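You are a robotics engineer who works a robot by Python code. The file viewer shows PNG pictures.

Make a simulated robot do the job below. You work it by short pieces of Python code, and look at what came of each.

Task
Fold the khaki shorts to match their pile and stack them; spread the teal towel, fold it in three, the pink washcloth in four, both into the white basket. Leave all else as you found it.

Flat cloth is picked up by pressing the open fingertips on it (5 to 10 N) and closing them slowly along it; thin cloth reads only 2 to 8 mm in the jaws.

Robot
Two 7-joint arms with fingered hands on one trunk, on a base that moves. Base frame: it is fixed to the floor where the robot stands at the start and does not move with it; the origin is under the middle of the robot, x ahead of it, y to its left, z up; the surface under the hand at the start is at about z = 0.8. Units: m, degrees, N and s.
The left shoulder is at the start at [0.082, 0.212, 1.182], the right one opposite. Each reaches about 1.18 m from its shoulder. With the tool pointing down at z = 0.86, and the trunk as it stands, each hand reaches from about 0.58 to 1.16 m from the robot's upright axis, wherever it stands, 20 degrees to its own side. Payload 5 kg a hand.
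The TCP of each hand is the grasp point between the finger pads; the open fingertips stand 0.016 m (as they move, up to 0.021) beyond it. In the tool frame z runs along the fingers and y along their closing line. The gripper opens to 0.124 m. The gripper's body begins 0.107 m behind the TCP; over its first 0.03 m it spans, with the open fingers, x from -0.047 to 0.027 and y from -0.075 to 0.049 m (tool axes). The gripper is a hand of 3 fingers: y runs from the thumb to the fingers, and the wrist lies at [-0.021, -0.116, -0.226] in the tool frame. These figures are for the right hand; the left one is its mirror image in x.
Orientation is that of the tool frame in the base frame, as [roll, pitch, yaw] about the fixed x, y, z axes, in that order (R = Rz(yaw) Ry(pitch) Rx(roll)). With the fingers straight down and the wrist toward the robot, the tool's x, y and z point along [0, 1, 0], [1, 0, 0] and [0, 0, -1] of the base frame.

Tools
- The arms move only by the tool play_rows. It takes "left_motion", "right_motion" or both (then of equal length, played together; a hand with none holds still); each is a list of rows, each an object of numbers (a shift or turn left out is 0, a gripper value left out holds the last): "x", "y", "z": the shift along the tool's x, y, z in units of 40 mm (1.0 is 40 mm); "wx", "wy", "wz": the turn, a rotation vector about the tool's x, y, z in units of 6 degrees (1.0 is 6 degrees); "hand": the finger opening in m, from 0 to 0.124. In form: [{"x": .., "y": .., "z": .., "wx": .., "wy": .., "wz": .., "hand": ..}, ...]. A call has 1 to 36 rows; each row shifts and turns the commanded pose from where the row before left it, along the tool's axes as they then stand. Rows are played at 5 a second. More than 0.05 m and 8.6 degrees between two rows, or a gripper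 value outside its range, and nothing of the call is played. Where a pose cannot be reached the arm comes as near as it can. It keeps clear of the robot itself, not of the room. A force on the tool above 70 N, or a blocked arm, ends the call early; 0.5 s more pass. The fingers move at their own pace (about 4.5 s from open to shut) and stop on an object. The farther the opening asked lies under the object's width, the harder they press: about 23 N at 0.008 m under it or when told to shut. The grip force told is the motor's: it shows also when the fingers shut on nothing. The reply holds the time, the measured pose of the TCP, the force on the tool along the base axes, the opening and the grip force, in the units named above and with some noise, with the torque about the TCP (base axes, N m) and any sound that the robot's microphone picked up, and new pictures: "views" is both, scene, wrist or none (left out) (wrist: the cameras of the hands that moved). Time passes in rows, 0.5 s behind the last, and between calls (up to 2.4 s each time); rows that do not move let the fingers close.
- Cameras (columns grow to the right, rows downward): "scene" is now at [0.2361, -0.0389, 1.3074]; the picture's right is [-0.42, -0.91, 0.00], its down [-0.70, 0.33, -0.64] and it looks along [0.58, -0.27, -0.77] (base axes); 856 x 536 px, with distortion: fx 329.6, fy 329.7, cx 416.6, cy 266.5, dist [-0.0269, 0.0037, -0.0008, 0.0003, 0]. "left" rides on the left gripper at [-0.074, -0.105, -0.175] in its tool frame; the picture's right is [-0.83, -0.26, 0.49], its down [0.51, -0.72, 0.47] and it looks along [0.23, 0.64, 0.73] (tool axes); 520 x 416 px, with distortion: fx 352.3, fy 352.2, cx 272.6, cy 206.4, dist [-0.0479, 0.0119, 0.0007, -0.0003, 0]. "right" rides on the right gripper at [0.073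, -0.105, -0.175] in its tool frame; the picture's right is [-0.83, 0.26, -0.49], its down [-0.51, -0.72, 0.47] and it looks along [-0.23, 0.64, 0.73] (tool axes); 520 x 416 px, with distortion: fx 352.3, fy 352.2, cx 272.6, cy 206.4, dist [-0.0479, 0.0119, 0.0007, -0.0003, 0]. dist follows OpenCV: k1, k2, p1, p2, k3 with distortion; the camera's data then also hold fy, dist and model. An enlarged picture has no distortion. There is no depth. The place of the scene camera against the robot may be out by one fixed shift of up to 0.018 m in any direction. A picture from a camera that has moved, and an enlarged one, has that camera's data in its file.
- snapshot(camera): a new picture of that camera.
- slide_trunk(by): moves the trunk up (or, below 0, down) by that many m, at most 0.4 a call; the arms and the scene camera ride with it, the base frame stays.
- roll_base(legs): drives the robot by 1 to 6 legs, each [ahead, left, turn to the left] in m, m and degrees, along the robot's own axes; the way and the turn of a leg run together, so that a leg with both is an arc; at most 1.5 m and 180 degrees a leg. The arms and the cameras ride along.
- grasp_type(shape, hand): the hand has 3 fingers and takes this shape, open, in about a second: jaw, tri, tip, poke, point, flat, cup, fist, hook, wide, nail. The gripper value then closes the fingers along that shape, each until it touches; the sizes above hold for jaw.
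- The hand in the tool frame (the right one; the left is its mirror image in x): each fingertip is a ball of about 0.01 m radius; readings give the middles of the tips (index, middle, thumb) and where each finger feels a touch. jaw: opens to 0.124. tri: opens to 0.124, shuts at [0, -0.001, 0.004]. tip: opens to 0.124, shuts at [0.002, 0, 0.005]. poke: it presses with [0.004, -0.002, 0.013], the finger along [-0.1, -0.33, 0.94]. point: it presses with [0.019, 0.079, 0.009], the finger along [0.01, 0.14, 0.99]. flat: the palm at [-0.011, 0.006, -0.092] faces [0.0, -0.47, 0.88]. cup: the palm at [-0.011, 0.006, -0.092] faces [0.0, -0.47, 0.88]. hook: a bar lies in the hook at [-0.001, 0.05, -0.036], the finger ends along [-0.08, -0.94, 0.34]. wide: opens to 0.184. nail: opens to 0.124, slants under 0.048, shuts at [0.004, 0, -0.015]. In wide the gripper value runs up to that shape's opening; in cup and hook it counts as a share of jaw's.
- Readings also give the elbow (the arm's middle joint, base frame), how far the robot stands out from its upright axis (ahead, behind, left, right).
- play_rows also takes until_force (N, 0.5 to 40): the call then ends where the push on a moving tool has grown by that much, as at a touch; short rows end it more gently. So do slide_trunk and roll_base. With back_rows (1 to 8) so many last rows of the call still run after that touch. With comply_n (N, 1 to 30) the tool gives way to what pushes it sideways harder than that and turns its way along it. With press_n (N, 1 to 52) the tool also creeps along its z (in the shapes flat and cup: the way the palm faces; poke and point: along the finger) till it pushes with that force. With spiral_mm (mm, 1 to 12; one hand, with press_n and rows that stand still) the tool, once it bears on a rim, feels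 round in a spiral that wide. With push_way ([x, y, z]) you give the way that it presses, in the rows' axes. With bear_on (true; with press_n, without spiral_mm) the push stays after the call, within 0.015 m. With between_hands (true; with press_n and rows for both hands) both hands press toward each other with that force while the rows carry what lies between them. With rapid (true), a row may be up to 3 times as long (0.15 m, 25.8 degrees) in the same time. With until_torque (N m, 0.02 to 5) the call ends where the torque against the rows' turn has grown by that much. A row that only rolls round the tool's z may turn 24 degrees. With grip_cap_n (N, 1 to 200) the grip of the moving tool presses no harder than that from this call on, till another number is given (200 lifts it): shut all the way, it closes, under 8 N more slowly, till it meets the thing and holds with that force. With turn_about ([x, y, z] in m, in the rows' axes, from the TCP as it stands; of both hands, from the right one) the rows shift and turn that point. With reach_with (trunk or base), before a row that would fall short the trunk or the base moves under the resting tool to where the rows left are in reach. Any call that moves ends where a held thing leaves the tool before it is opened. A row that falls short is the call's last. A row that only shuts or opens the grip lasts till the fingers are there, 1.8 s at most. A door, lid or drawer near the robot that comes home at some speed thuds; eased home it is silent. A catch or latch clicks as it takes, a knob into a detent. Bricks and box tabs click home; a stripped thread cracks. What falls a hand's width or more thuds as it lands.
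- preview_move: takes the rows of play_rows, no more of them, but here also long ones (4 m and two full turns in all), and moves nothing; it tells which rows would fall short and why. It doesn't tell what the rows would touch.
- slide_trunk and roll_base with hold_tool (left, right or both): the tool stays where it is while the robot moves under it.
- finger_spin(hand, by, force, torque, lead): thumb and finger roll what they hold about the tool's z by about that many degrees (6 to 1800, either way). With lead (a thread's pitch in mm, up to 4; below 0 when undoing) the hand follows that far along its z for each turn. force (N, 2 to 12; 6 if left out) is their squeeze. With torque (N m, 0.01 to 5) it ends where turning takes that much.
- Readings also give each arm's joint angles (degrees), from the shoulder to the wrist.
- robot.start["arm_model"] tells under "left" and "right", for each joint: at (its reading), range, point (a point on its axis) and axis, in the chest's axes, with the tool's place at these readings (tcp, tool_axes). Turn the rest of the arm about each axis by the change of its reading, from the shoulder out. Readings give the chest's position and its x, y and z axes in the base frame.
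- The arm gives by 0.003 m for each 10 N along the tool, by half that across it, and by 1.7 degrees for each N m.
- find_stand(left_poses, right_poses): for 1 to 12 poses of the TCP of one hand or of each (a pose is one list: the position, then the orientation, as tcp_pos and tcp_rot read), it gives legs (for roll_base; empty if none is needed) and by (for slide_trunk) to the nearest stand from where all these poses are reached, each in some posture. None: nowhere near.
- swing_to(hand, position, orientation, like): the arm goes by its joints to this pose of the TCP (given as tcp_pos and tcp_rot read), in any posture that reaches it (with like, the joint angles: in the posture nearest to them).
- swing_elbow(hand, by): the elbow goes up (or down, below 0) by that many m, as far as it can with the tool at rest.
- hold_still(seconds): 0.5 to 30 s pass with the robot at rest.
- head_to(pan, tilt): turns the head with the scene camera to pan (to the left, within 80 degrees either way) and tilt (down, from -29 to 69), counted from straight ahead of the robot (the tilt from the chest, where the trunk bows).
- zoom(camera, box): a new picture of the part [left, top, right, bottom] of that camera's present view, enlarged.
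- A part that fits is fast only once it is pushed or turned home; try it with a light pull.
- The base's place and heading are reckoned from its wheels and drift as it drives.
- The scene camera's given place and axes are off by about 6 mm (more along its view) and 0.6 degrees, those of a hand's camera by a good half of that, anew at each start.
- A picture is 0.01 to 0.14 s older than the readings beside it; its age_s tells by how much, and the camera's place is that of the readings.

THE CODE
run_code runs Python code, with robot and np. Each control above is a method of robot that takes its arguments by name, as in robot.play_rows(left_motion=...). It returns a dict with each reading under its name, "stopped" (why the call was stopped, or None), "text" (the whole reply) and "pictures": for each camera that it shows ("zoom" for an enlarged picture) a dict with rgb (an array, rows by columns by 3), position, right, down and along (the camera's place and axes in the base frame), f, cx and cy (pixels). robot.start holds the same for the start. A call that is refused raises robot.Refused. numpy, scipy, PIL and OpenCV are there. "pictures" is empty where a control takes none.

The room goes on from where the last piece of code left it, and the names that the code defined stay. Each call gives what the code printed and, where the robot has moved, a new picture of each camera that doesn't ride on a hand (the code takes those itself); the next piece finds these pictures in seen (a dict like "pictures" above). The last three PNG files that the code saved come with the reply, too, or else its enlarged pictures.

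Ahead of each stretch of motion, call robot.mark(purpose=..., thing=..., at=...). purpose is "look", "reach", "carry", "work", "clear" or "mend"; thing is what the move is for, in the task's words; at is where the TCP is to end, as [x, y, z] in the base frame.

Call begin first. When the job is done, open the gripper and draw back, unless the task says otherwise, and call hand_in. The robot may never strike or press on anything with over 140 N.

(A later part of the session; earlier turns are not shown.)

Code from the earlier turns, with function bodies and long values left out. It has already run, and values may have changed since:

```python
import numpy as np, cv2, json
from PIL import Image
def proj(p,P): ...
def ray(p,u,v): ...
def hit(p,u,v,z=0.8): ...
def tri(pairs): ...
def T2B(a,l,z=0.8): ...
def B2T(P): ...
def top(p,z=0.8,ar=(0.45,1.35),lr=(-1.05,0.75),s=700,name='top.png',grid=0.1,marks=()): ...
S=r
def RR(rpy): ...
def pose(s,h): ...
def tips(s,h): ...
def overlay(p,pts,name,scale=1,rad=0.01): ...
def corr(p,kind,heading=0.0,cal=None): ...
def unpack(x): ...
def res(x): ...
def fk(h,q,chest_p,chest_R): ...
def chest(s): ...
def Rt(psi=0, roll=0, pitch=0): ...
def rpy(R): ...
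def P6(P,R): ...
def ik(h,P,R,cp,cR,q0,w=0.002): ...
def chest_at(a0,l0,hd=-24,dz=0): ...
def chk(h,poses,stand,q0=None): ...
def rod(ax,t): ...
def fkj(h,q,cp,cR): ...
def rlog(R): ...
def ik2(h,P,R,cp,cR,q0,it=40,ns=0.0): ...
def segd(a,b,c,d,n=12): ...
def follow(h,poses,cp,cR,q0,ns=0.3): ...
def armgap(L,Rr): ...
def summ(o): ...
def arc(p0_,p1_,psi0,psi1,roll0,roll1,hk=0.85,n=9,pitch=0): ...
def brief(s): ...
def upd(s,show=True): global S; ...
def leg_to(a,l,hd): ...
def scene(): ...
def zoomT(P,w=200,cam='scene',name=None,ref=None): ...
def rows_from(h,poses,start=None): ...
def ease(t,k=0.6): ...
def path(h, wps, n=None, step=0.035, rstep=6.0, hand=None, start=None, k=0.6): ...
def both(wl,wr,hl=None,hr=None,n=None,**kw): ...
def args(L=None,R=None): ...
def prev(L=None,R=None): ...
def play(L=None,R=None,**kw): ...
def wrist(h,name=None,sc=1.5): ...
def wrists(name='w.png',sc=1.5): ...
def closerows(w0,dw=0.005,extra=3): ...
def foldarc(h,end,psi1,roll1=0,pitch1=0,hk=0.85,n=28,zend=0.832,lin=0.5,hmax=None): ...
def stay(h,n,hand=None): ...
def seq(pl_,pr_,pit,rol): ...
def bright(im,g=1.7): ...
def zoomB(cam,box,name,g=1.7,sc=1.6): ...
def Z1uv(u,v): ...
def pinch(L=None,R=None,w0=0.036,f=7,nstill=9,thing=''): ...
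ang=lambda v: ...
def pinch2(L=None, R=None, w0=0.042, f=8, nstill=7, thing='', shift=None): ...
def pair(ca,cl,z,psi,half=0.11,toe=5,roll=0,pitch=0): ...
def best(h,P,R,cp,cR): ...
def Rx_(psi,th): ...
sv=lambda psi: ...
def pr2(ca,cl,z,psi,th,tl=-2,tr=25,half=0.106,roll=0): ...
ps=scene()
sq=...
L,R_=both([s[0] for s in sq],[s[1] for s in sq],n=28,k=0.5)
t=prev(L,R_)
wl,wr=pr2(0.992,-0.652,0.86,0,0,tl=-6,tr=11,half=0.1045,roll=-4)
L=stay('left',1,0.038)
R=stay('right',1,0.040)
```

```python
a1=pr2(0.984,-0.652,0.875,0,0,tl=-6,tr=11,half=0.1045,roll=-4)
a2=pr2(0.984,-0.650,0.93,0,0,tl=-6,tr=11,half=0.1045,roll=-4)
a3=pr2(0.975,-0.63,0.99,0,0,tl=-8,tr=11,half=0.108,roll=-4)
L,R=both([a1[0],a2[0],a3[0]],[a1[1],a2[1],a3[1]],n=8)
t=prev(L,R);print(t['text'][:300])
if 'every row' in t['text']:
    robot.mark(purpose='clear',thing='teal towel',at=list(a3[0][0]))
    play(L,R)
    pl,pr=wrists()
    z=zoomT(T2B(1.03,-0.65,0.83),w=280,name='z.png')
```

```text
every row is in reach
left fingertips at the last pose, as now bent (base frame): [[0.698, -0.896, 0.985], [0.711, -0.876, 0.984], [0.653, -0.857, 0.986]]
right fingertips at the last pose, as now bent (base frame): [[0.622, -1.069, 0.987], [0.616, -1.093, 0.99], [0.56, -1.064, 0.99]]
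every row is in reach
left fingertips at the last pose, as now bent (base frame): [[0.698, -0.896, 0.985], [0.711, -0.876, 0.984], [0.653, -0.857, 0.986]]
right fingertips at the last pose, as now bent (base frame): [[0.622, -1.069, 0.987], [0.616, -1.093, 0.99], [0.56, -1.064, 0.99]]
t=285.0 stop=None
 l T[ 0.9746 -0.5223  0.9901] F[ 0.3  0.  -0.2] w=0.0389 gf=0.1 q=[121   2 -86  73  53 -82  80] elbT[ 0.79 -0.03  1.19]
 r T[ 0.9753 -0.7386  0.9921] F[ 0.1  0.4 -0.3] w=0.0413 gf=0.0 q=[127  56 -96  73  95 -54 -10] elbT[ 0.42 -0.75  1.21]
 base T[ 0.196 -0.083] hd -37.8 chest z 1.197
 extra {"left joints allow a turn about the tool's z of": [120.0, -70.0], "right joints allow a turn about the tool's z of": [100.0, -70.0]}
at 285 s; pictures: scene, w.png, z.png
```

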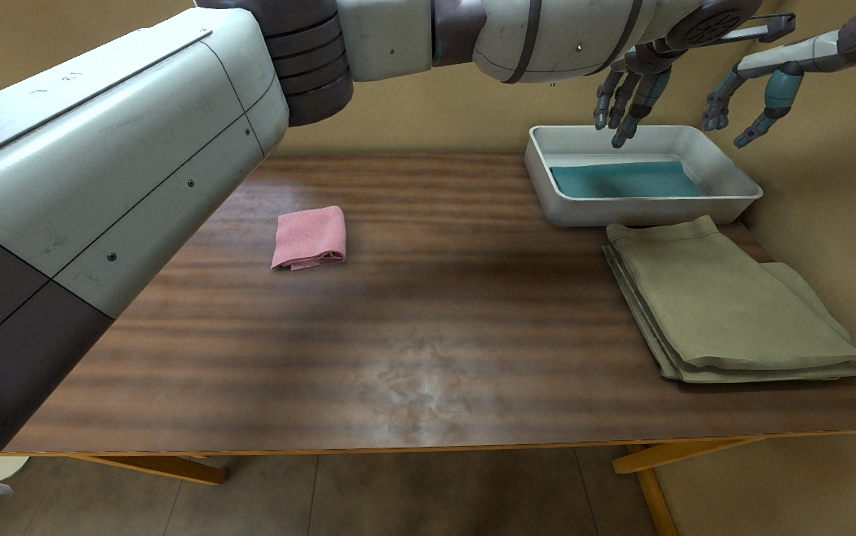

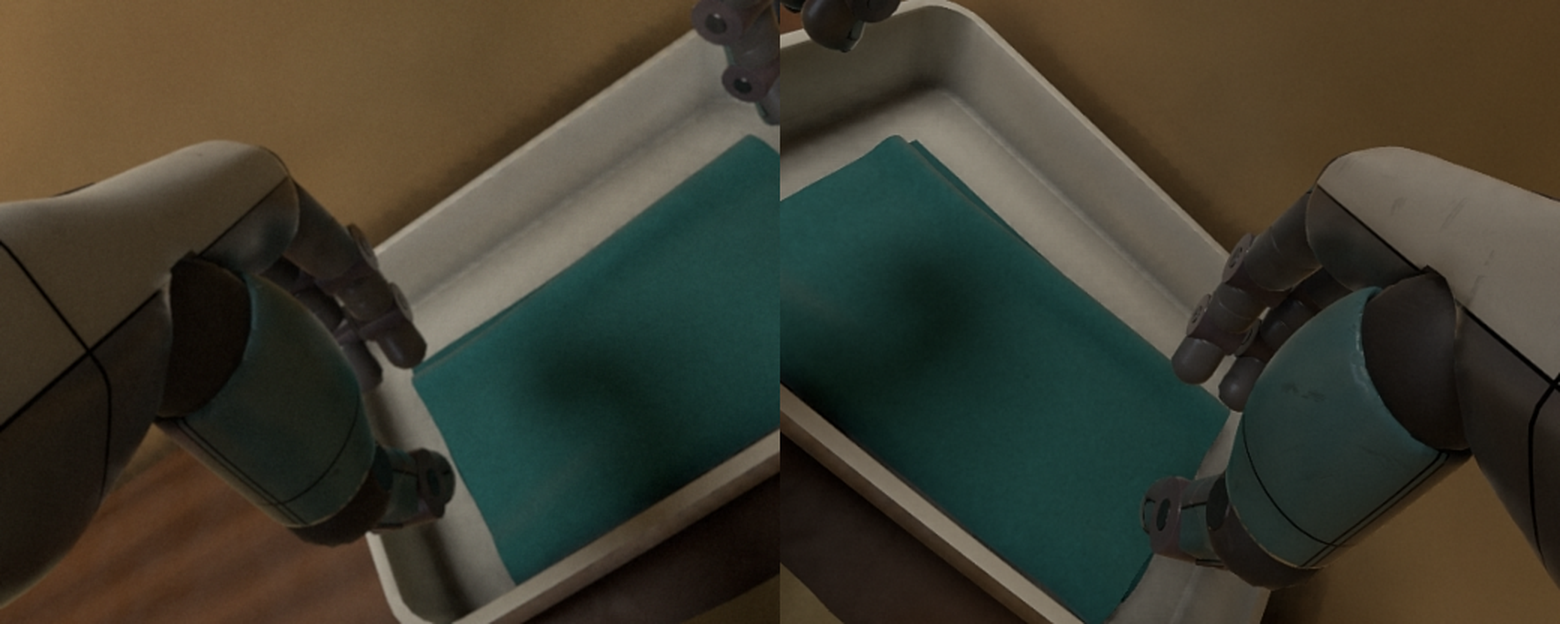

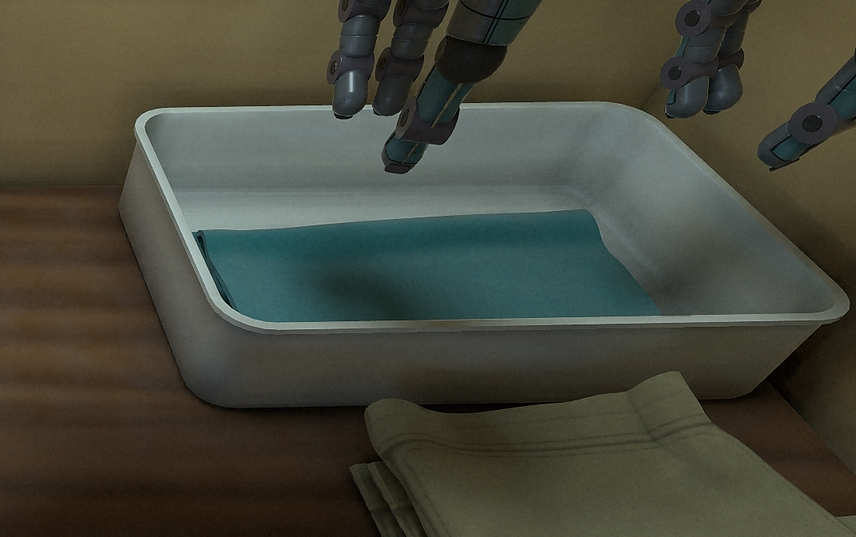

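```python
z=zoomT(T2B(0.89,0.05,0.81),w=140,name='z.png')
top(z,z=0.815,ar=(0.76,1.04),lr=(-0.1,0.22),s=2500,name='top.png',grid=0.02)
a=top(pl,z=0.825,ar=(0.88,1.22),lr=(-0.92,-0.40),s=1400,name='t1.png',grid=0.05)
b=top(pr,z=0.825,ar=(0.88,1.22),lr=(-0.92,-0.40),s=1400,name='t2.png',grid=0.05)
Image.fromarray(np.hstack([np.array(Image.open('t1.png')),np.array(Image.open('t2.png'))])).save('t12.png')
Image.open('z.png').save('z2.png');Image.open('top.png').save('top2.png');Image.open('t12.png').save('t123.png')
print(z['position'],B2T(z['position']))
```

```text
[ 0.33461764 -0.30623936  1.30269338] [ 0.43024719 -0.14366232  1.30269338]
at 285 s; pictures: z2.png, top2.png, t123.png
```

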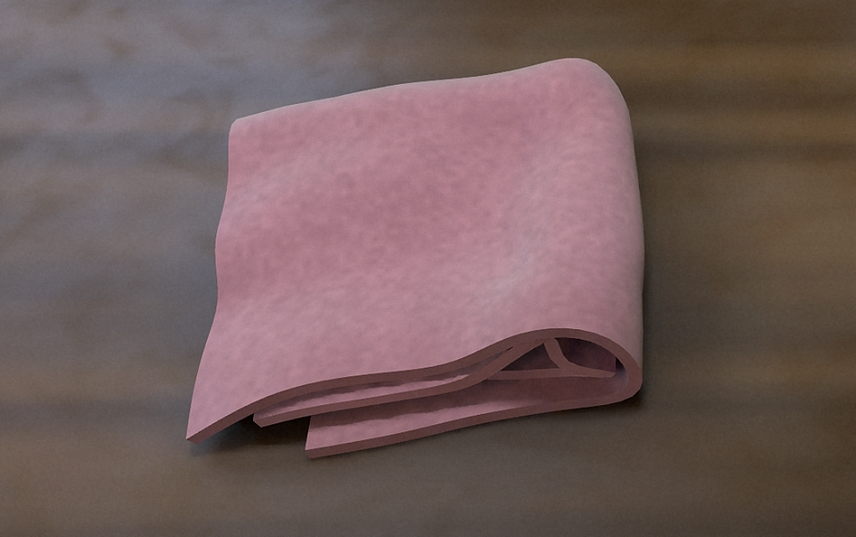

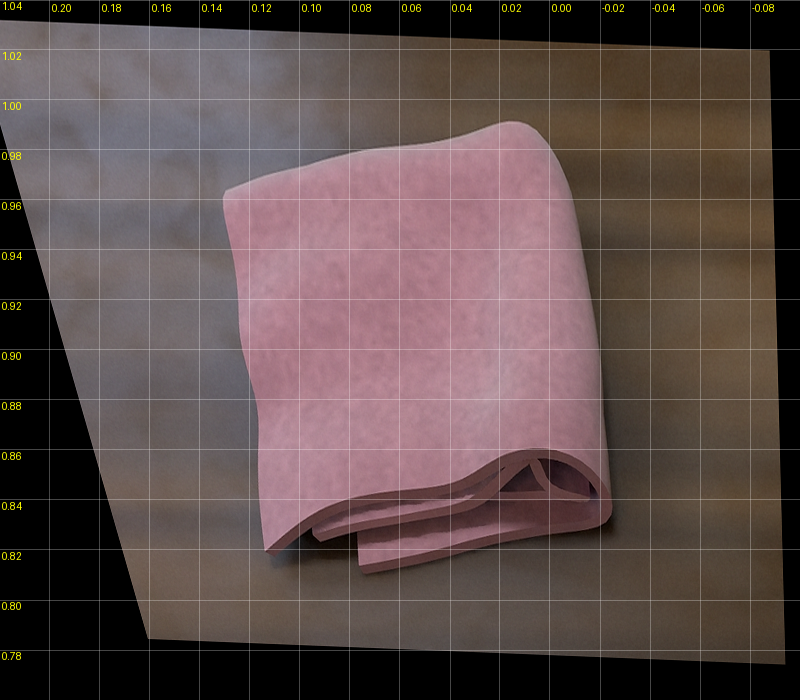

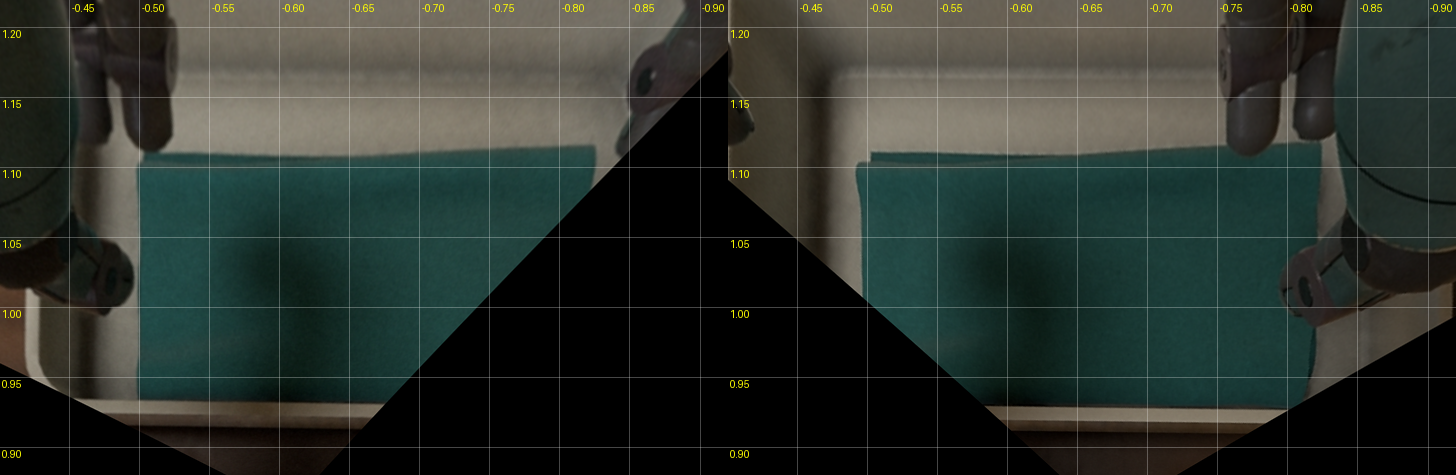

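```python
print(tips(S,'left'))
P,R=pose(S,'left')
print([ (R.T@(np.array(x)-P)).round(4) for x in S['left_fingertips']] if 'left_fingertips' in S else [k for k in S.keys()])
```

```text
[[ 0.69764845 -0.89692569  0.98586965]
 [ 0.71010498 -0.87679315  0.98469683]
 [ 0.6516663  -0.85818661  0.9868824 ]]
[array([ 0.4658, -1.0725,  0.9431]), array([ 0.4783, -1.0524,  0.9429]), array([ 0.42  , -1.0339,  0.9489])]
at 285 s; pictures: none, as the robot has not moved
```

```python
print(S['left_fingertips'])
cp,cR=chest(S)
def show(h,wps,q0=None,start=None,n=None):
    ps=path(h,wps,start=start,n=n)
    o=follow(h,[(p[0],p[1]) for p in ps],cp,cR,np.array(S[h+'_joint angles'],float) if q0 is None else q0)
    for x in o[::3]+[o[-1]]:
        print(h,B2T(x['P']).round(3),'e %.4f %.2f'%(x['e'],x['er']),np.round(x['q']).astype(int),'m %.0f'%x['m'],'elb',B2T(x['pts'][3]).round(2))
    return o,ps
Rp=Rx_(-82,8)
o,ps=show('left',[(T2B(0.94,-0.25,1.0),Rx_(-45,4)),(T2B(0.905,0.0,0.93),Rp),(T2B(0.905,0.009,0.83),Rp)])
q1=o[-1]['q'];st=(ps[-1][0],ps[-1][1])
print('carry')
o2,ps2=show('left',[(T2B(0.92,0.0,1.0),Rx_(-85,0)),(T2B(1.0,-0.35,1.05),Rx_(-90,0)),(T2B(1.02,-0.58,0.98),Rx_(-90,0)),(T2B(1.02,-0.70,0.86),Rx_(-90,0))],q0=q1,start=st)
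print('carry B')
o2,ps2=show('left',[(T2B(0.92,0.0,1.0),Rx_(-85,0)),(T2B(1.0,-0.35,1.05),Rx_(-90,0)),(T2B(1.02,-0.72,0.98),Rx_(-90,0)),(T2B(1.02,-0.60,0.86),Rx_(-90,0))],q0=q1,start=st)
print('right')
o3,ps3=show('right',[(T2B(0.85,-0.66,1.03),Rt(5,-4)),(T2B(0.68,-0.55,1.03),Rt(-5,-4))])
```

```text
[[-0.0091, 0.0291, 0.0052], [0.0146, 0.029, 0.0048], [-0.0007, -0.0304, 0.0029]]
left [ 0.973 -0.508  0.992] e 0.0000 0.00 [120   4 -85  76  52 -82  78] m 27 elb [ 0.79 -0.02  1.18]
left [ 0.965 -0.44   0.997] e 0.0000 0.00 [119  14 -84  87  55 -80  70] m 35 elb [0.81 0.06 1.18]
left [ 0.952 -0.342  1.   ] e 0.0000 0.00 [117  26 -80  98  60 -77  54] m 38 elb [0.8  0.17 1.16]
left [ 0.937 -0.226  0.999] e 0.0000 0.00 [114  40 -75 107  71 -73  32] m 37 elb [0.77 0.28 1.15]
left [ 0.916 -0.083  0.976] e 0.0000 0.00 [107  56 -69 112  84 -71   3] m 32 elb [0.7  0.4  1.13]
left [ 0.905 -0.002  0.935] e 0.0000 0.00 [100  63 -66 111  94 -71 -22] m 33 elb [0.66 0.44 1.11]
left [0.905 0.008 0.869] e 0.0000 0.00 [ 93  63 -65 109  91 -68 -27] m 35 elb [0.65 0.45 1.09]
left [0.905 0.009 0.83 ] e 0.0000 0.00 [ 89  62 -64 108  89 -66 -28] m 36 elb [0.64 0.44 1.07]
carry
left [0.907 0.01  0.847] e 0.0000 0.00 [ 89  62 -62 109  90 -67 -28] m 35 elb [0.64 0.44 1.07]
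left [0.913 0.009 0.917] e 0.0000 0.00 [ 93  63 -60 109  96 -70 -29] m 35 elb [0.65 0.45 1.09]
left [0.919 0.003 0.99 ] e 0.0000 0.00 [ 98  63 -57 108 102 -73 -30] m 36 elb [0.65 0.45 1.11]
left [ 0.929 -0.032  1.018] e 0.0000 0.00 [102  59 -58 105 102 -75 -29] m 39 elb [0.68 0.42 1.11]
left [ 0.956 -0.14   1.037] e 0.0000 0.00 [108  46 -62  98  98 -75 -25] m 40 elb [0.75 0.33 1.12]
left [ 0.988 -0.284  1.048] e 0.0000 0.00 [112  29 -65  84  94 -75 -24] m 40 elb [0.8  0.2  1.13]
left [ 1.008 -0.405  1.045] e 0.0000 0.00 [114  14 -66  67  91 -75 -27] m 37 elb [0.81 0.07 1.14]
left [ 1.017 -0.515  1.011] e 0.0000 0.00 [115   0 -66  49  88 -71 -32] m 23 elb [ 0.78 -0.05  1.15]
left [ 1.021 -0.598  0.969] e 0.0000 0.00 [117 -18 -64  17  90 -68 -47] m 5 elb [ 0.72 -0.18  1.18]
left [ 1.021 -0.655  0.918] e 0.0455 4.74 [117 -22 -75   8 101 -60 -51] m 1 elb [ 0.7  -0.21  1.16]
left [ 1.02  -0.692  0.872] e 0.1192 9.13 [114 -22 -82   3 109 -55 -56] m 1 elb [ 0.69 -0.21  1.14]
left [ 1.02 -0.7   0.86] e 0.1243 8.55 [113 -22 -83   3 110 -54 -58] m 1 elb [ 0.69 -0.21  1.13]
carry B
left [0.907 0.01  0.847] e 0.0000 0.00 [ 89  62 -62 109  90 -67 -29] m 35 elb [0.64 0.44 1.07]
left [0.912 0.009 0.916] e 0.0000 0.00 [ 93  63 -60 109  95 -70 -29] m 35 elb [0.65 0.45 1.09]
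left [0.918 0.003 0.987] e 0.0000 0.00 [ 98  63 -57 108 101 -73 -30] m 36 elb [0.65 0.45 1.11]
left [ 0.928 -0.026  1.016] e 0.0000 0.00 [101  59 -57 106 102 -75 -29] m 38 elb [0.68 0.42 1.11]
left [ 0.953 -0.127  1.036] e 0.0000 0.00 [107  48 -62  99  99 -75 -25] m 40 elb [0.74 0.34 1.12]
left [ 0.985 -0.269  1.048] e 0.0000 0.00 [112  31 -65  85  95 -75 -24] m 40 elb [0.79 0.21 1.13]
left [ 1.007 -0.4    1.049] e 0.0000 0.00 [114  15 -66  68  91 -75 -26] m 38 elb [0.81 0.08 1.15]
left [ 1.016 -0.552  1.034] e 0.0000 0.00 [118  -6 -66  39  90 -72 -35] m 17 elb [ 0.77 -0.09  1.18]
left [ 1.02  -0.674  1.009] e 0.0917 7.92 [123 -22 -79   4 108 -63 -50] m 1 elb [ 0.7  -0.21  1.21]
left [ 1.02  -0.72   0.981] e 0.1416 10.27 [121 -22 -84   3 113 -59 -52] m 1 elb [ 0.7  -0.21  1.19]
left [ 1.02  -0.69   0.936] e 0.1151 8.30 [119 -22 -82   3 110 -59 -55] m 1 elb [ 0.7  -0.21  1.17]
left [ 1.02  -0.634  0.885] e 0.0192 2.55 [114 -22 -71  10  96 -60 -52] m 1 elb [ 0.7  -0.21  1.15]
left [ 1.02 -0.6   0.86] e 0.0023 0.35 [112 -22 -65   9  90 -62 -55] m 1 elb [ 0.7  -0.2   1.13]
right
right [ 0.963 -0.731  0.998] e 0.0000 0.00 [108  56 -64  76  80 -66  -8] m 49 elb [ 0.42 -0.75  1.14]
right [ 0.893 -0.687  1.024] e 0.0000 0.00 [105  64 -61  94  76 -69   5] m 46 elb [ 0.36 -0.77  1.14]
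right [ 0.796 -0.626  1.03 ] e 0.0000 0.00 [103  74 -60 114  73 -71  23] m 30 elb [ 0.28 -0.79  1.15]
right [ 0.712 -0.571  1.03 ] e 0.0000 0.00 [101  81 -58 130  69 -74  38] m 14 elb [ 0.22 -0.79  1.17]
right [ 0.68 -0.55  1.03] e 0.0000 0.00 [100  83 -57 136  69 -75  44] m 8 elb [ 0.2  -0.79  1.17]
at 285 s; pictures: none, as the robot has not moved
```

```python
Rp=Rx_(98,-11)
print(B2T(Rp[:,1]).round(2),B2T(Rp[:,2]).round(2))
o,ps=show('right',[(T2B(0.95,-0.42,1.02),Rx_(45,-4)),(T2B(0.908,-0.05,0.95),Rx_(92,-10)),(T2B(0.905,0.0,0.885),Rp),(T2B(0.905,0.009,0.83),Rp)])
q1=o[-1]['q'];st=(ps[-1][0],ps[-1][1])
print('carry')
o2,ps2=show('right',[(T2B(0.91,0.02,1.0),Rx_(95,0)),(T2B(0.96,-0.35,1.05),Rx_(45,0)),(T2B(0.96,-0.65,1.0),Rx_(0,0)),(T2B(1.07,-0.65,0.86),Rx_(0,15))],q0=q1,start=st)
print('left')
o3,ps3=show('left',[(T2B(0.93,-0.1,1.03),Rt(-15,0)),(T2B(0.80,0.34,1.02),Rt(-30,0))])
```

```text
[-0.14  0.97  0.19] [-0.03  0.19 -0.98]
right [ 0.974 -0.725  0.995] e 0.0000 0.00 [108  54 -64  74  81 -66 -11] m 49 elb [ 0.43 -0.74  1.13]
right [ 0.97  -0.666  1.005] e 0.0000 0.00 [105  53 -59  80  82 -69 -12] m 46 elb [ 0.44 -0.74  1.12]
right [ 0.964 -0.582  1.014] e 0.0000 0.00 [105  52 -59  86  85 -69 -13] m 46 elb [ 0.45 -0.73  1.11]
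right [ 0.955 -0.478  1.019] e 0.0000 0.00 [104  48 -59  92  88 -69 -14] m 46 elb [ 0.47 -0.72  1.11]
right [ 0.944 -0.361  1.018] e 0.0000 0.00 [104  42 -60  95  91 -70 -18] m 45 elb [ 0.51 -0.69  1.09]
right [ 0.929 -0.234  1.004] e 0.0000 0.00 [103  33 -61  96  94 -70 -24] m 45 elb [ 0.56 -0.63  1.07]
right [ 0.915 -0.122  0.977] e 0.0000 0.00 [101  23 -63  93  96 -70 -32] m 45 elb [ 0.61 -0.57  1.05]
right [ 0.907 -0.042  0.945] e 0.0000 0.00 [100  14 -65  87  99 -71 -43] m 37 elb [ 0.64 -0.5   1.03]
right [0.905 0.001 0.88 ] e 0.0000 0.00 [ 96  10 -67  81  98 -71 -51] m 33 elb [ 0.64 -0.46  1.  ]
right [0.905 0.009 0.83 ] e 0.0000 0.00 [ 93   9 -68  79  96 -69 -53] m 32 elb [ 0.63 -0.45  0.97]
right [0.905 0.009 0.83 ] e 0.0000 0.00 [ 93   9 -68  79  96 -69 -53] m 32 elb [ 0.63 -0.45  0.97]
carry
right [0.906 0.011 0.847] e 0.0000 0.00 [ 94   8 -68  80  96 -69 -52] m 31 elb [ 0.64 -0.45  0.98]
right [0.909 0.018 0.918] e 0.0000 0.00 [101   7 -69  81  97 -72 -44] m 30 elb [ 0.66 -0.45  1.04]
right [0.91 0.02 0.99] e 0.0000 0.00 [110   6 -71  81  99 -75 -38] m 29 elb [ 0.68 -0.44  1.1 ]
right [ 0.914 -0.005  1.017] e 0.0000 0.00 [112  10 -71  86  96 -73 -26] m 33 elb [ 0.68 -0.47  1.12]
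right [ 0.931 -0.114  1.037] e 0.0000 0.00 [112  21 -69  92  92 -73 -16] m 42 elb [ 0.64 -0.55  1.13]
right [ 0.952 -0.267  1.048] e 0.0000 0.00 [112  33 -66  94  90 -73 -11] m 42 elb [ 0.58 -0.64  1.13]
right [ 0.962 -0.402  1.048] e 0.0000 0.00 [111  43 -65  93  86 -72  -4] m 43 elb [ 0.51 -0.69  1.14]
right [ 0.956 -0.54   1.033] e 0.0000 0.00 [109  52 -63  91  81 -70   3] m 45 elb [ 0.45 -0.73  1.13]
right [ 0.956 -0.635  1.009] e 0.0000 0.00 [106  56 -62  88  74 -68  11] m 47 elb [ 0.42 -0.75  1.13]
right [ 0.981 -0.664  0.97 ] e 0.0000 0.00 [106  51 -64  79  72 -70  11] m 45 elb [ 0.45 -0.73  1.12]
right [ 1.03  -0.663  0.908] e 0.0000 0.00 [106  42 -66  63  72 -71   5] m 44 elb [ 0.52 -0.68  1.11]
right [ 1.07 -0.65  0.86] e 0.0000 0.00 [106  32 -66  48  71 -71  -1] m 44 elb [ 0.58 -0.63  1.09]
right [ 1.07 -0.65  0.86] e 0.0000 0.00 [106  32 -66  48  71 -71  -1] m 44 elb [ 0.58 -0.63  1.09]
left
left [ 0.974 -0.509  0.992] e 0.0000 0.00 [120   4 -85  76  52 -83  80] m 27 elb [ 0.79 -0.02  1.18]
left [ 0.973 -0.452  1.   ] e 0.0000 0.00 [121  11 -86  84  53 -84  80] m 31 elb [0.81 0.04 1.19]
left [ 0.968 -0.371  1.011] e 0.0000 0.00 [122  20 -86  95  55 -84  79] m 31 elb [0.81 0.12 1.2 ]
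left [ 0.959 -0.271  1.022] e 0.0000 0.00 [122  32 -85 106  57 -84  76] m 31 elb [0.79 0.22 1.2 ]
left [ 0.943 -0.16   1.029] e 0.0000 0.00 [121  46 -82 116  59 -84  70] m 28 elb [0.75 0.32 1.19]
left [ 0.917 -0.046  1.03 ] e 0.0000 0.00 [117  60 -75 124  62 -81  60] m 20 elb [0.68 0.42 1.18]
left [0.889 0.065 1.029] e 0.0000 0.00 [108  76 -66 129  68 -75  47] m 15 elb [0.58 0.51 1.17]
left [0.86  0.166 1.028] e 0.0000 0.00 [ 97  91 -57 129  78 -65  32] m 15 elb [0.47 0.56 1.2 ]
left [0.833 0.25  1.025] e 0.0000 0.00 [ 91 105 -56 128  90 -53  15] m 16 elb [0.38 0.57 1.25]
left [0.811 0.312 1.022] e 0.0000 0.00 [ 95 111 -63 125  99 -50   1] m 19 elb [0.32 0.57 1.26]
left [0.8  0.34 1.02] e 0.0000 0.00 [100 114 -68 124 102 -51  -6] m 20 elb [0.3  0.57 1.26]
at 285 s; pictures: none, as the robot has not moved
```

```python
wR=[(T2B(0.95,-0.42,1.02),Rx_(45,-4)),(T2B(0.908,-0.05,0.95),Rx_(92,-10)),(T2B(0.905,0.004,0.875),Rp)]
wL=[(T2B(0.93,-0.1,1.03),Rt(-15,0)),(T2B(0.81,0.36,1.02),Rt(-30,0))]
L,R=both(wL,wR,hl=0.04,hr=0.058,n=30)
print('min gap',min(np.linalg.norm(a[0]-b[0]) for a,b in zip(L,R)))
t=prev(L,R)
if 'every row' in t['text']:
    robot.mark(purpose='reach',thing='pink washcloth',at=list(wR[-1][0]))
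    play(L,R)
    pl,pr=wrists()
    z=zoomT(T2B(0.89,0.03,0.83),w=160,name='z.png')
    print([B2T(x).round(3) for x in tips(S,'right')])
```

```text
min gap 0.21796358720485692
every row is in reach
left fingertips at the last pose, as now bent (base frame): [[0.897, -0.029, 1.014], [0.916, -0.015, 1.014], [0.87, 0.024, 1.016]]
right fingertips at the last pose, as now bent (base frame): [[0.83, -0.332, 0.879], [0.854, -0.339, 0.88], [0.822, -0.393, 0.869]]
t=291.5 stop=None
 l T[0.8098 0.3603 1.0189] F[0.3 0.1 0. ] w=0.0403 gf=0.1 q=[123 111 -84 121  98 -61  -7] elbT[0.3  0.58 1.18]
 r T[0.9066 0.0048 0.8782] F[-0.4  0.1 -0.6] w=0.0576 gf=0.0 q=[109  12 -86  81 116 -57 -55] elbT[ 0.66 -0.49  1.09]
 base T[ 0.196 -0.083] hd -37.8 chest z 1.194
 extra {"left joints allow a turn about the tool's z of": [110.0, -100.0], "right joints allow a turn about the tool's z of": [40.0, -130.0]}
[array([0.893, 0.042, 0.881]), array([0.917, 0.045, 0.881]), array([ 0.912, -0.033,  0.868])]
at 291 s; pictures: scene, w.png, z.png
```

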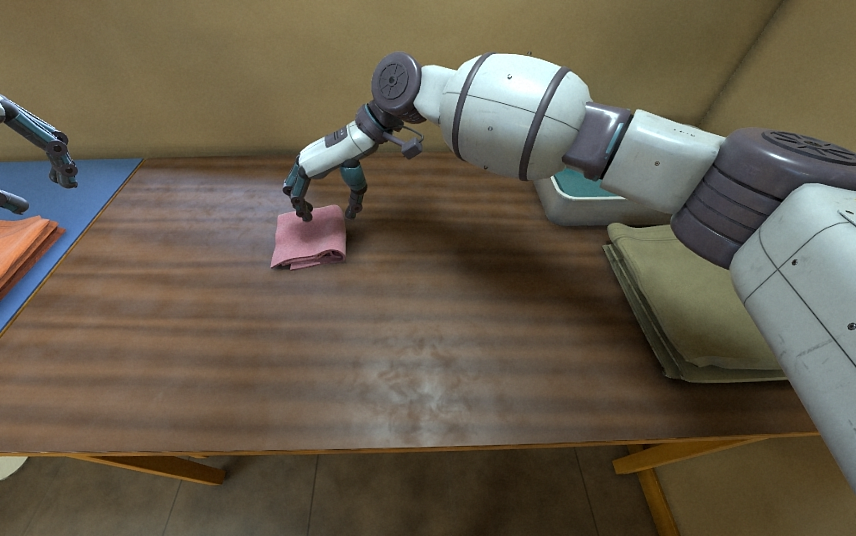

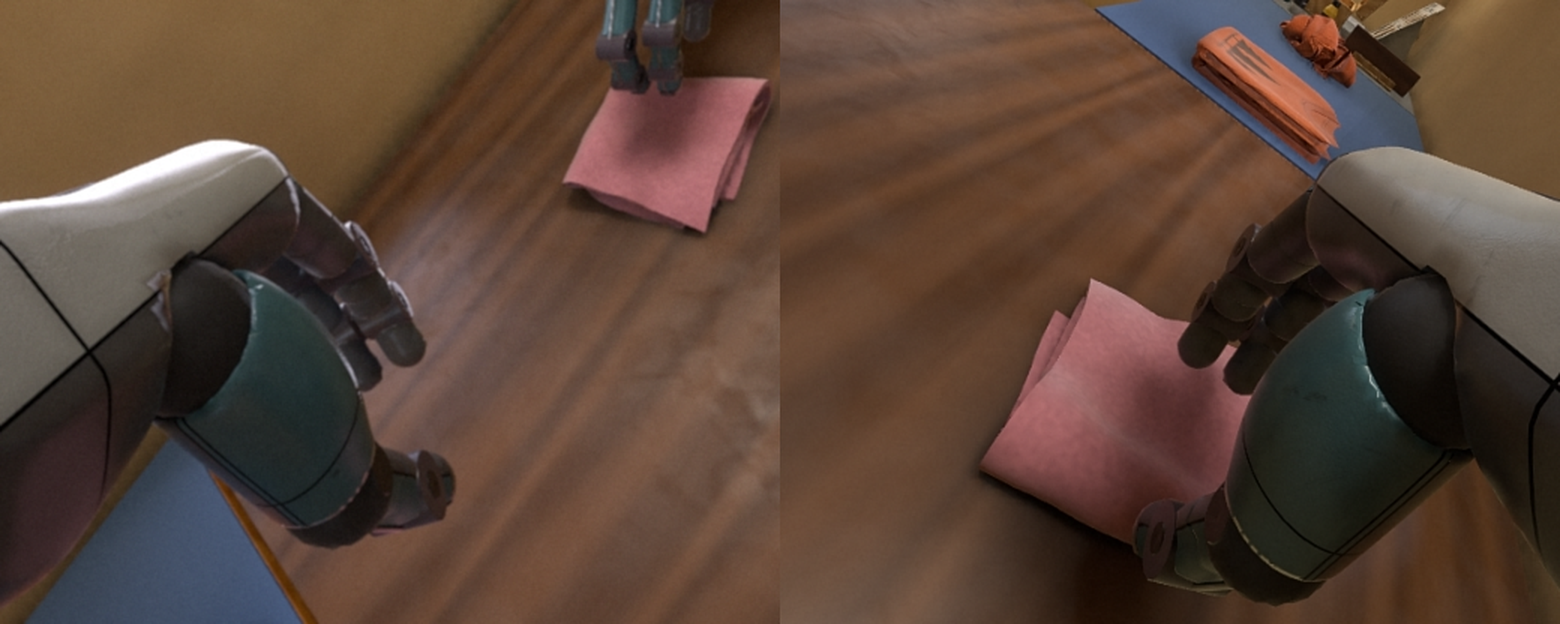

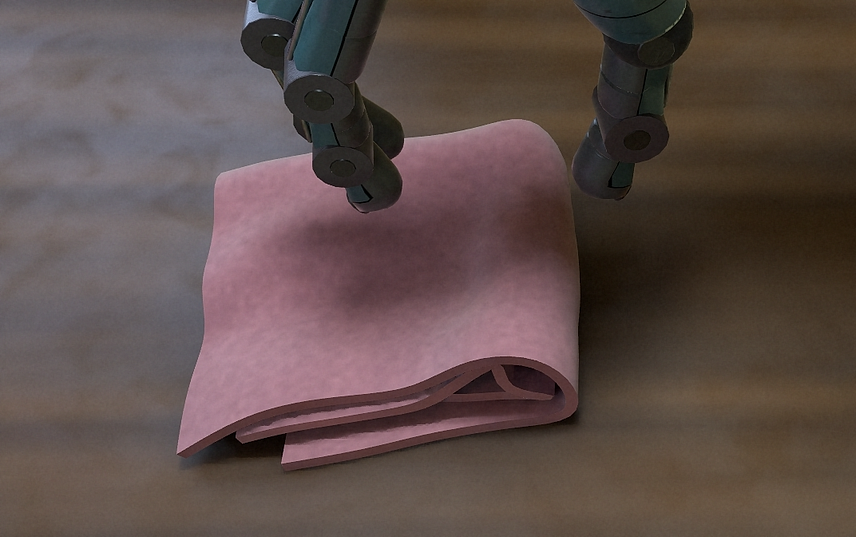

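```python
mk=[B2T(x)[:2] for x in tips(S,'right')]
top(pr,z=0.815,ar=(0.78,1.02),lr=(-0.08,0.18),s=2500,name='t1.png',grid=0.02,marks=mk)
zl=zoomT(T2B(0.89,0.06,0.815),w=170,cam='left',name='zl.png')
top(zl,z=0.815,ar=(0.78,1.02),lr=(-0.08,0.18),s=2500,name='t2.png',grid=0.02,marks=mk)
Image.fromarray(np.hstack([np.array(Image.open('t1.png')),np.array(Image.open('t2.png'))])).save('t12.png')
Image.fromarray(zl['rgb']).resize((1040,832),Image.LANCZOS).save('zl2.png')
import os
for f in('t1.png','t2.png','zl.png'):os.remove(f)
```

```text
at 291 s; pictures: t12.png, zl2.png
```

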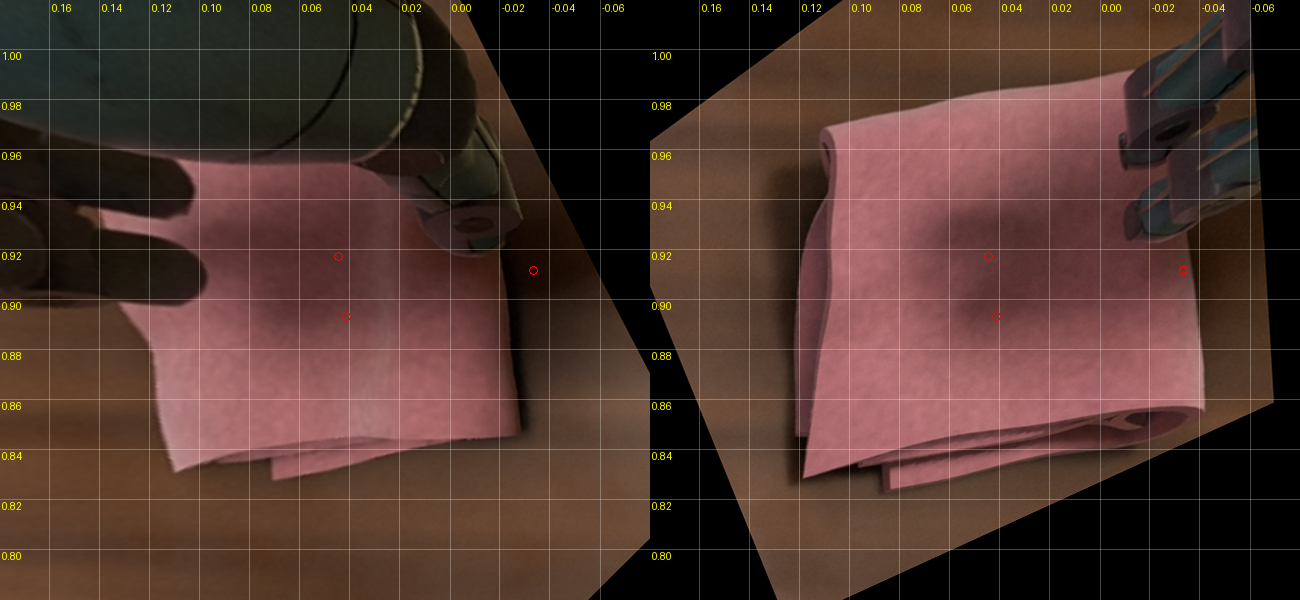

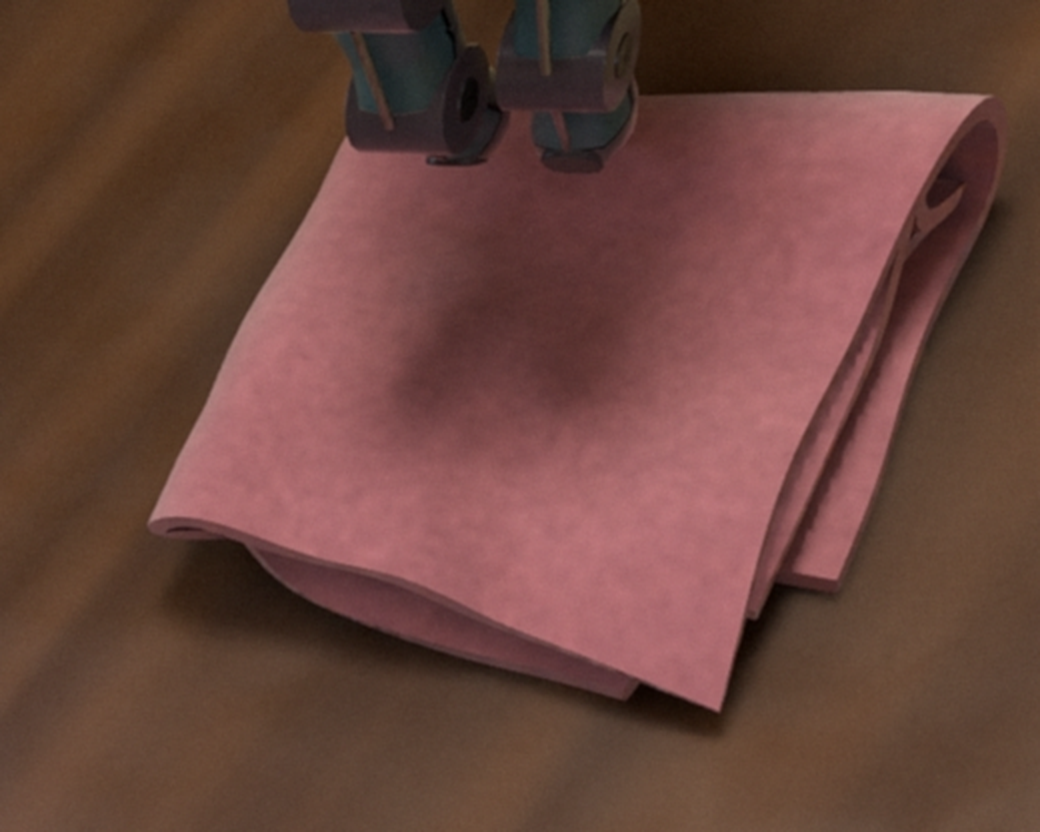

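```python
tgt=T2B(0.907,0.001,0.837)
robot.mark(purpose='reach',thing='pink washcloth',at=list(T2B(0.907,0.003,0.824)))
R=path('right',[(tgt,Rp)],n=4,hand=0.062)
ok=pinch2(R=R,w0=0.062,f=8.5,nstill=7,thing='pink washcloth',shift=dict(right=Rp[:,1]*0.012))
print(ok)
pr=wrist('right','w.png')
z=zoomT(T2B(0.89,0.03,0.83),w=160,name='z.png')
zl=zoomT(T2B(0.89,0.05,0.825),w=170,cam='left',name='zl.png')
print([B2T(x).round(3) for x in tips(S,'right')])
```

```text
t=294.0 stop=None
 l T[0.8095 0.3599 1.0197] F[ 0.4 -0.  -0.1] w=0.0403 gf=0.1 q=[123 111 -83 121  98 -61  -7] elbT[0.3  0.58 1.18]
 r T[0.9073 0.0044 0.8274] F[-0.6 -0.3  8. ] w=0.0619 gf=0.0 q=[105  12 -86  79 114 -56 -58] elbT[ 0.66 -0.48  1.06]
 base T[ 0.196 -0.083] hd -37.8 chest z 1.194
 extra {'left_mean force': [0.39, -0.15, -0.1], 'right_mean force': [-0.38, -0.54, 9.8], 'right_touch': [None, None, [0.0053, -0.0478, 0.0166]], "right joints allow a turn about the tool's z of": [40.0, -130.0]}
t=297.1 stop=None
 l T[0.8095 0.3597 1.0198] F[ 0.3  0.3 -0.2] w=0.0403 gf=0.0 q=[123 111 -83 121  98 -61  -7] elbT[0.3  0.58 1.18]
 r T[0.9052 0.0168 0.8257] F[ 0.1 -0.6  9.2] w=0.0178 gf=22.7 q=[105  11 -86  79 113 -55 -58] elbT[ 0.66 -0.47  1.05]
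 base T[ 0.196 -0.083] hd -37.8 chest z 1.194
 extra {'left_mean force': [0.42, 0.04, -0.21], 'right_mean force': [-0.54, -0.36, 8.78], "right joints allow a turn about the tool's z of": [40.0, -130.0]}
True
[array([0.895, 0.032, 0.824]), array([0.917, 0.036, 0.826]), array([0.907, 0.006, 0.822])]
at 297 s; pictures: scene, w.png, z.png, zl.png
```

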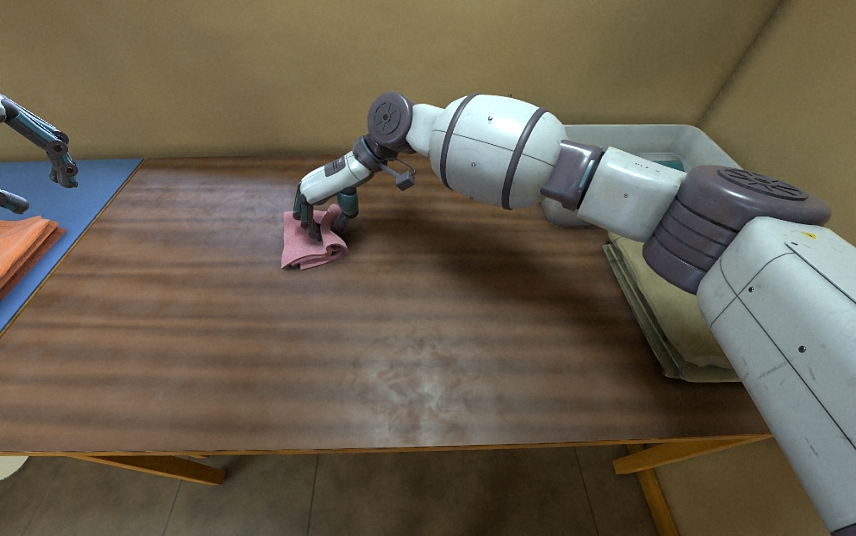

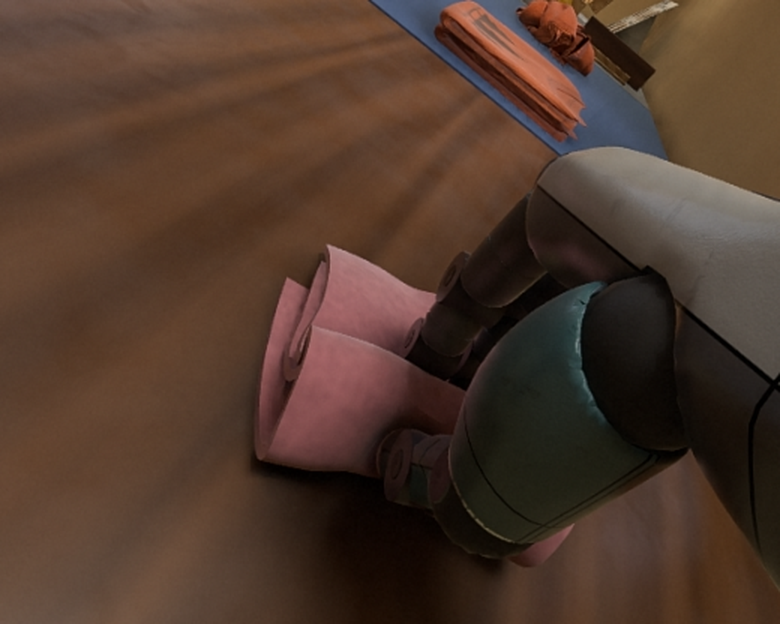

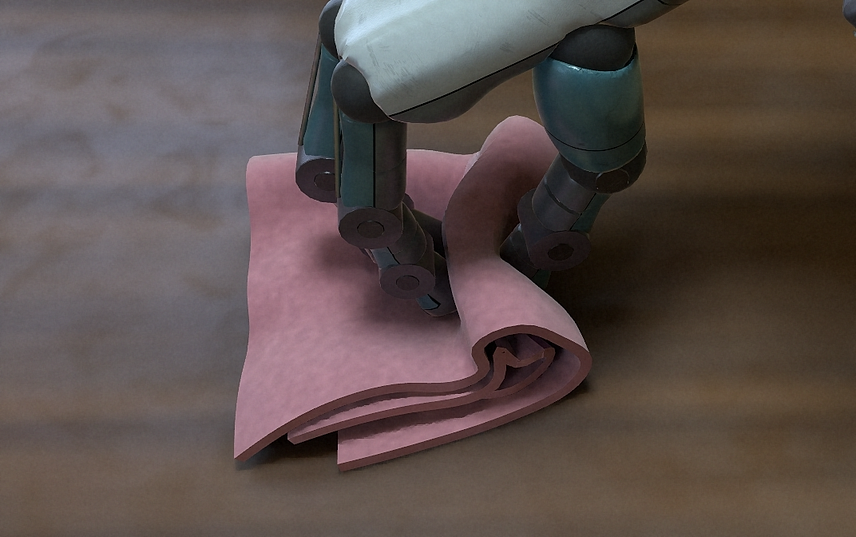

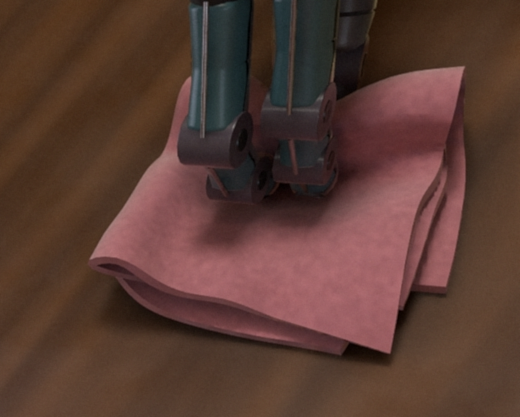

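```python
wR=[(T2B(0.904,0.026,0.87),Rx_(98,-10)),(T2B(0.905,0.03,0.95),Rx_(97,-5)),(T2B(0.915,-0.05,1.03),Rx_(88,0))]
R=path('right',wR,n=14)
t=prev(R=R)
if 'every row' in t['text']:
    robot.mark(purpose='carry',thing='pink washcloth',at=list(wR[-1][0]))
    play(R=R)
    pr=wrist('right','w.png')
    z=zoomT(T2B(0.90,-0.05,0.98),w=260,name='z.png')
    zl=zoomT(T2B(0.91,-0.05,0.97),w=200,cam='left',name='zl.png')
```

```text
every row is in reach
right fingertips at the last pose, as now bent (base frame): [[0.817, -0.399, 1.022], [0.839, -0.407, 1.021], [0.811, -0.427, 1.025]]
t=300.5 stop=None
 l T[0.8104 0.3599 1.019 ] F[ 0.2  0.4 -0.1] w=0.0403 gf=0.0 q=[123 111 -83 121  98 -61  -7] elbT[0.3  0.58 1.18]
 r T[ 0.9165 -0.0486  1.0258] F[-0.1  0.2 -1. ] w=0.0139 gf=23.2 q=[124  15 -86  86 113 -64 -34] elbT[ 0.66 -0.51  1.21]
 base T[ 0.196 -0.083] hd -37.8 chest z 1.193
 extra {"right joints allow a turn about the tool's z of": [220.0, -130.0]}
at 302 s; pictures: scene, w.png, z.png, zl.png
```

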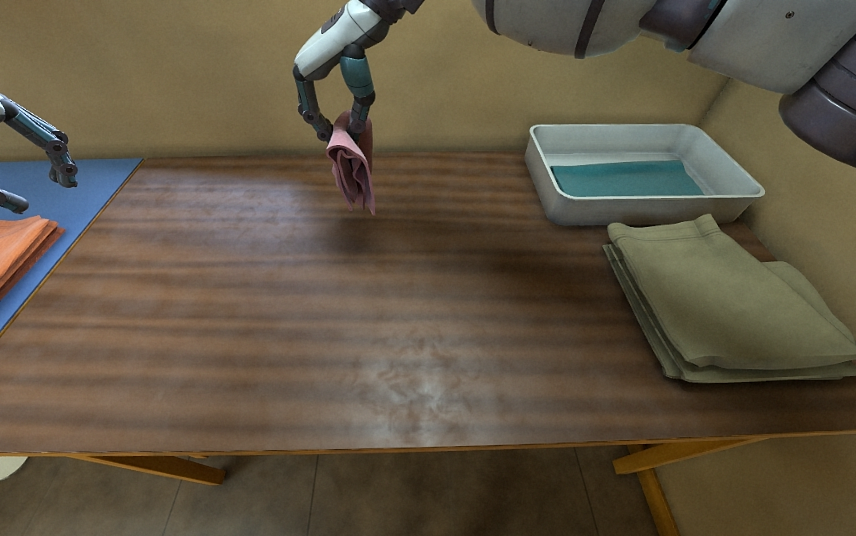

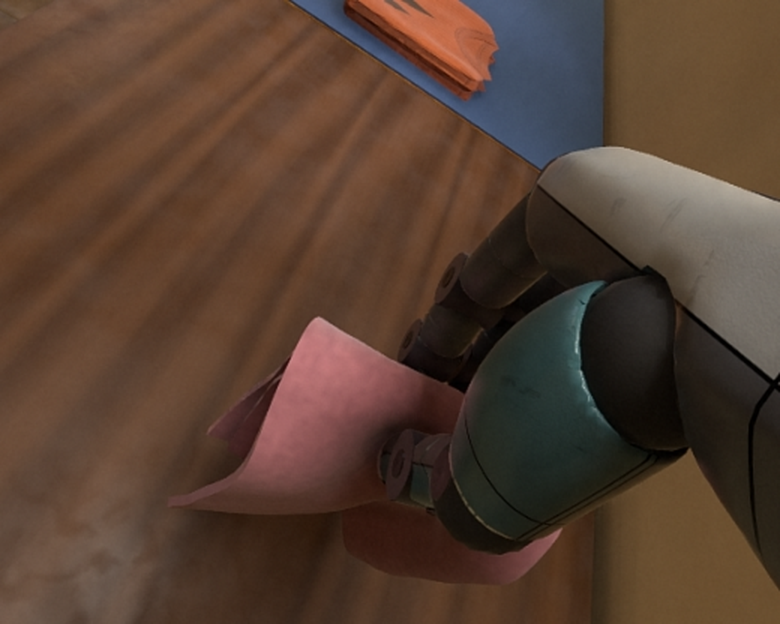

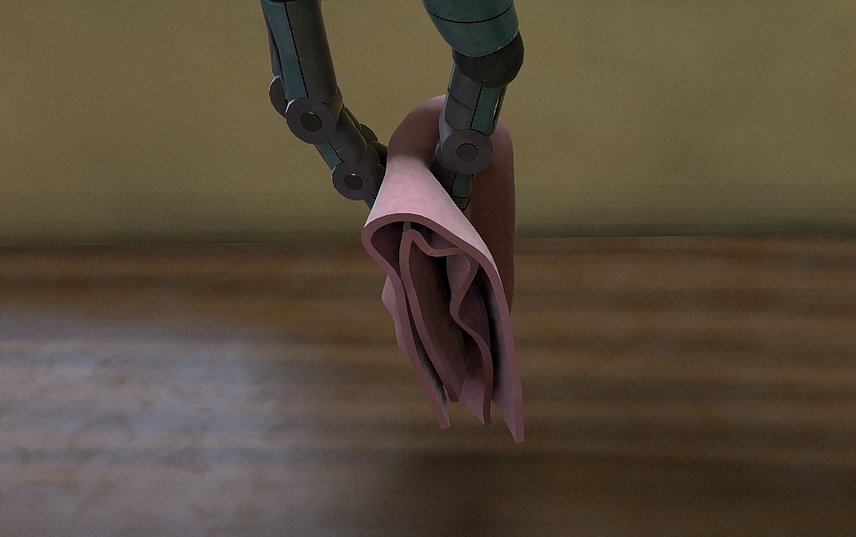

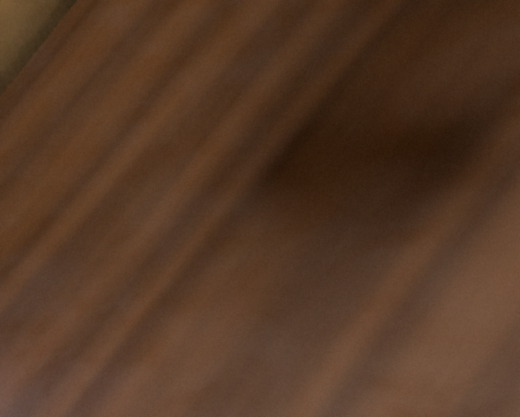

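```python
z=zoomT(T2B(0.88,-0.05,0.96),w=143,name='z.png')
zr=zoomB('right',[90,190,370,414],'zr.png')
Image.fromarray(zr['rgb']).resize((1040,832),Image.LANCZOS).save('zr.png')
```

```text
at 302 s; pictures: z.png, zr.png
```

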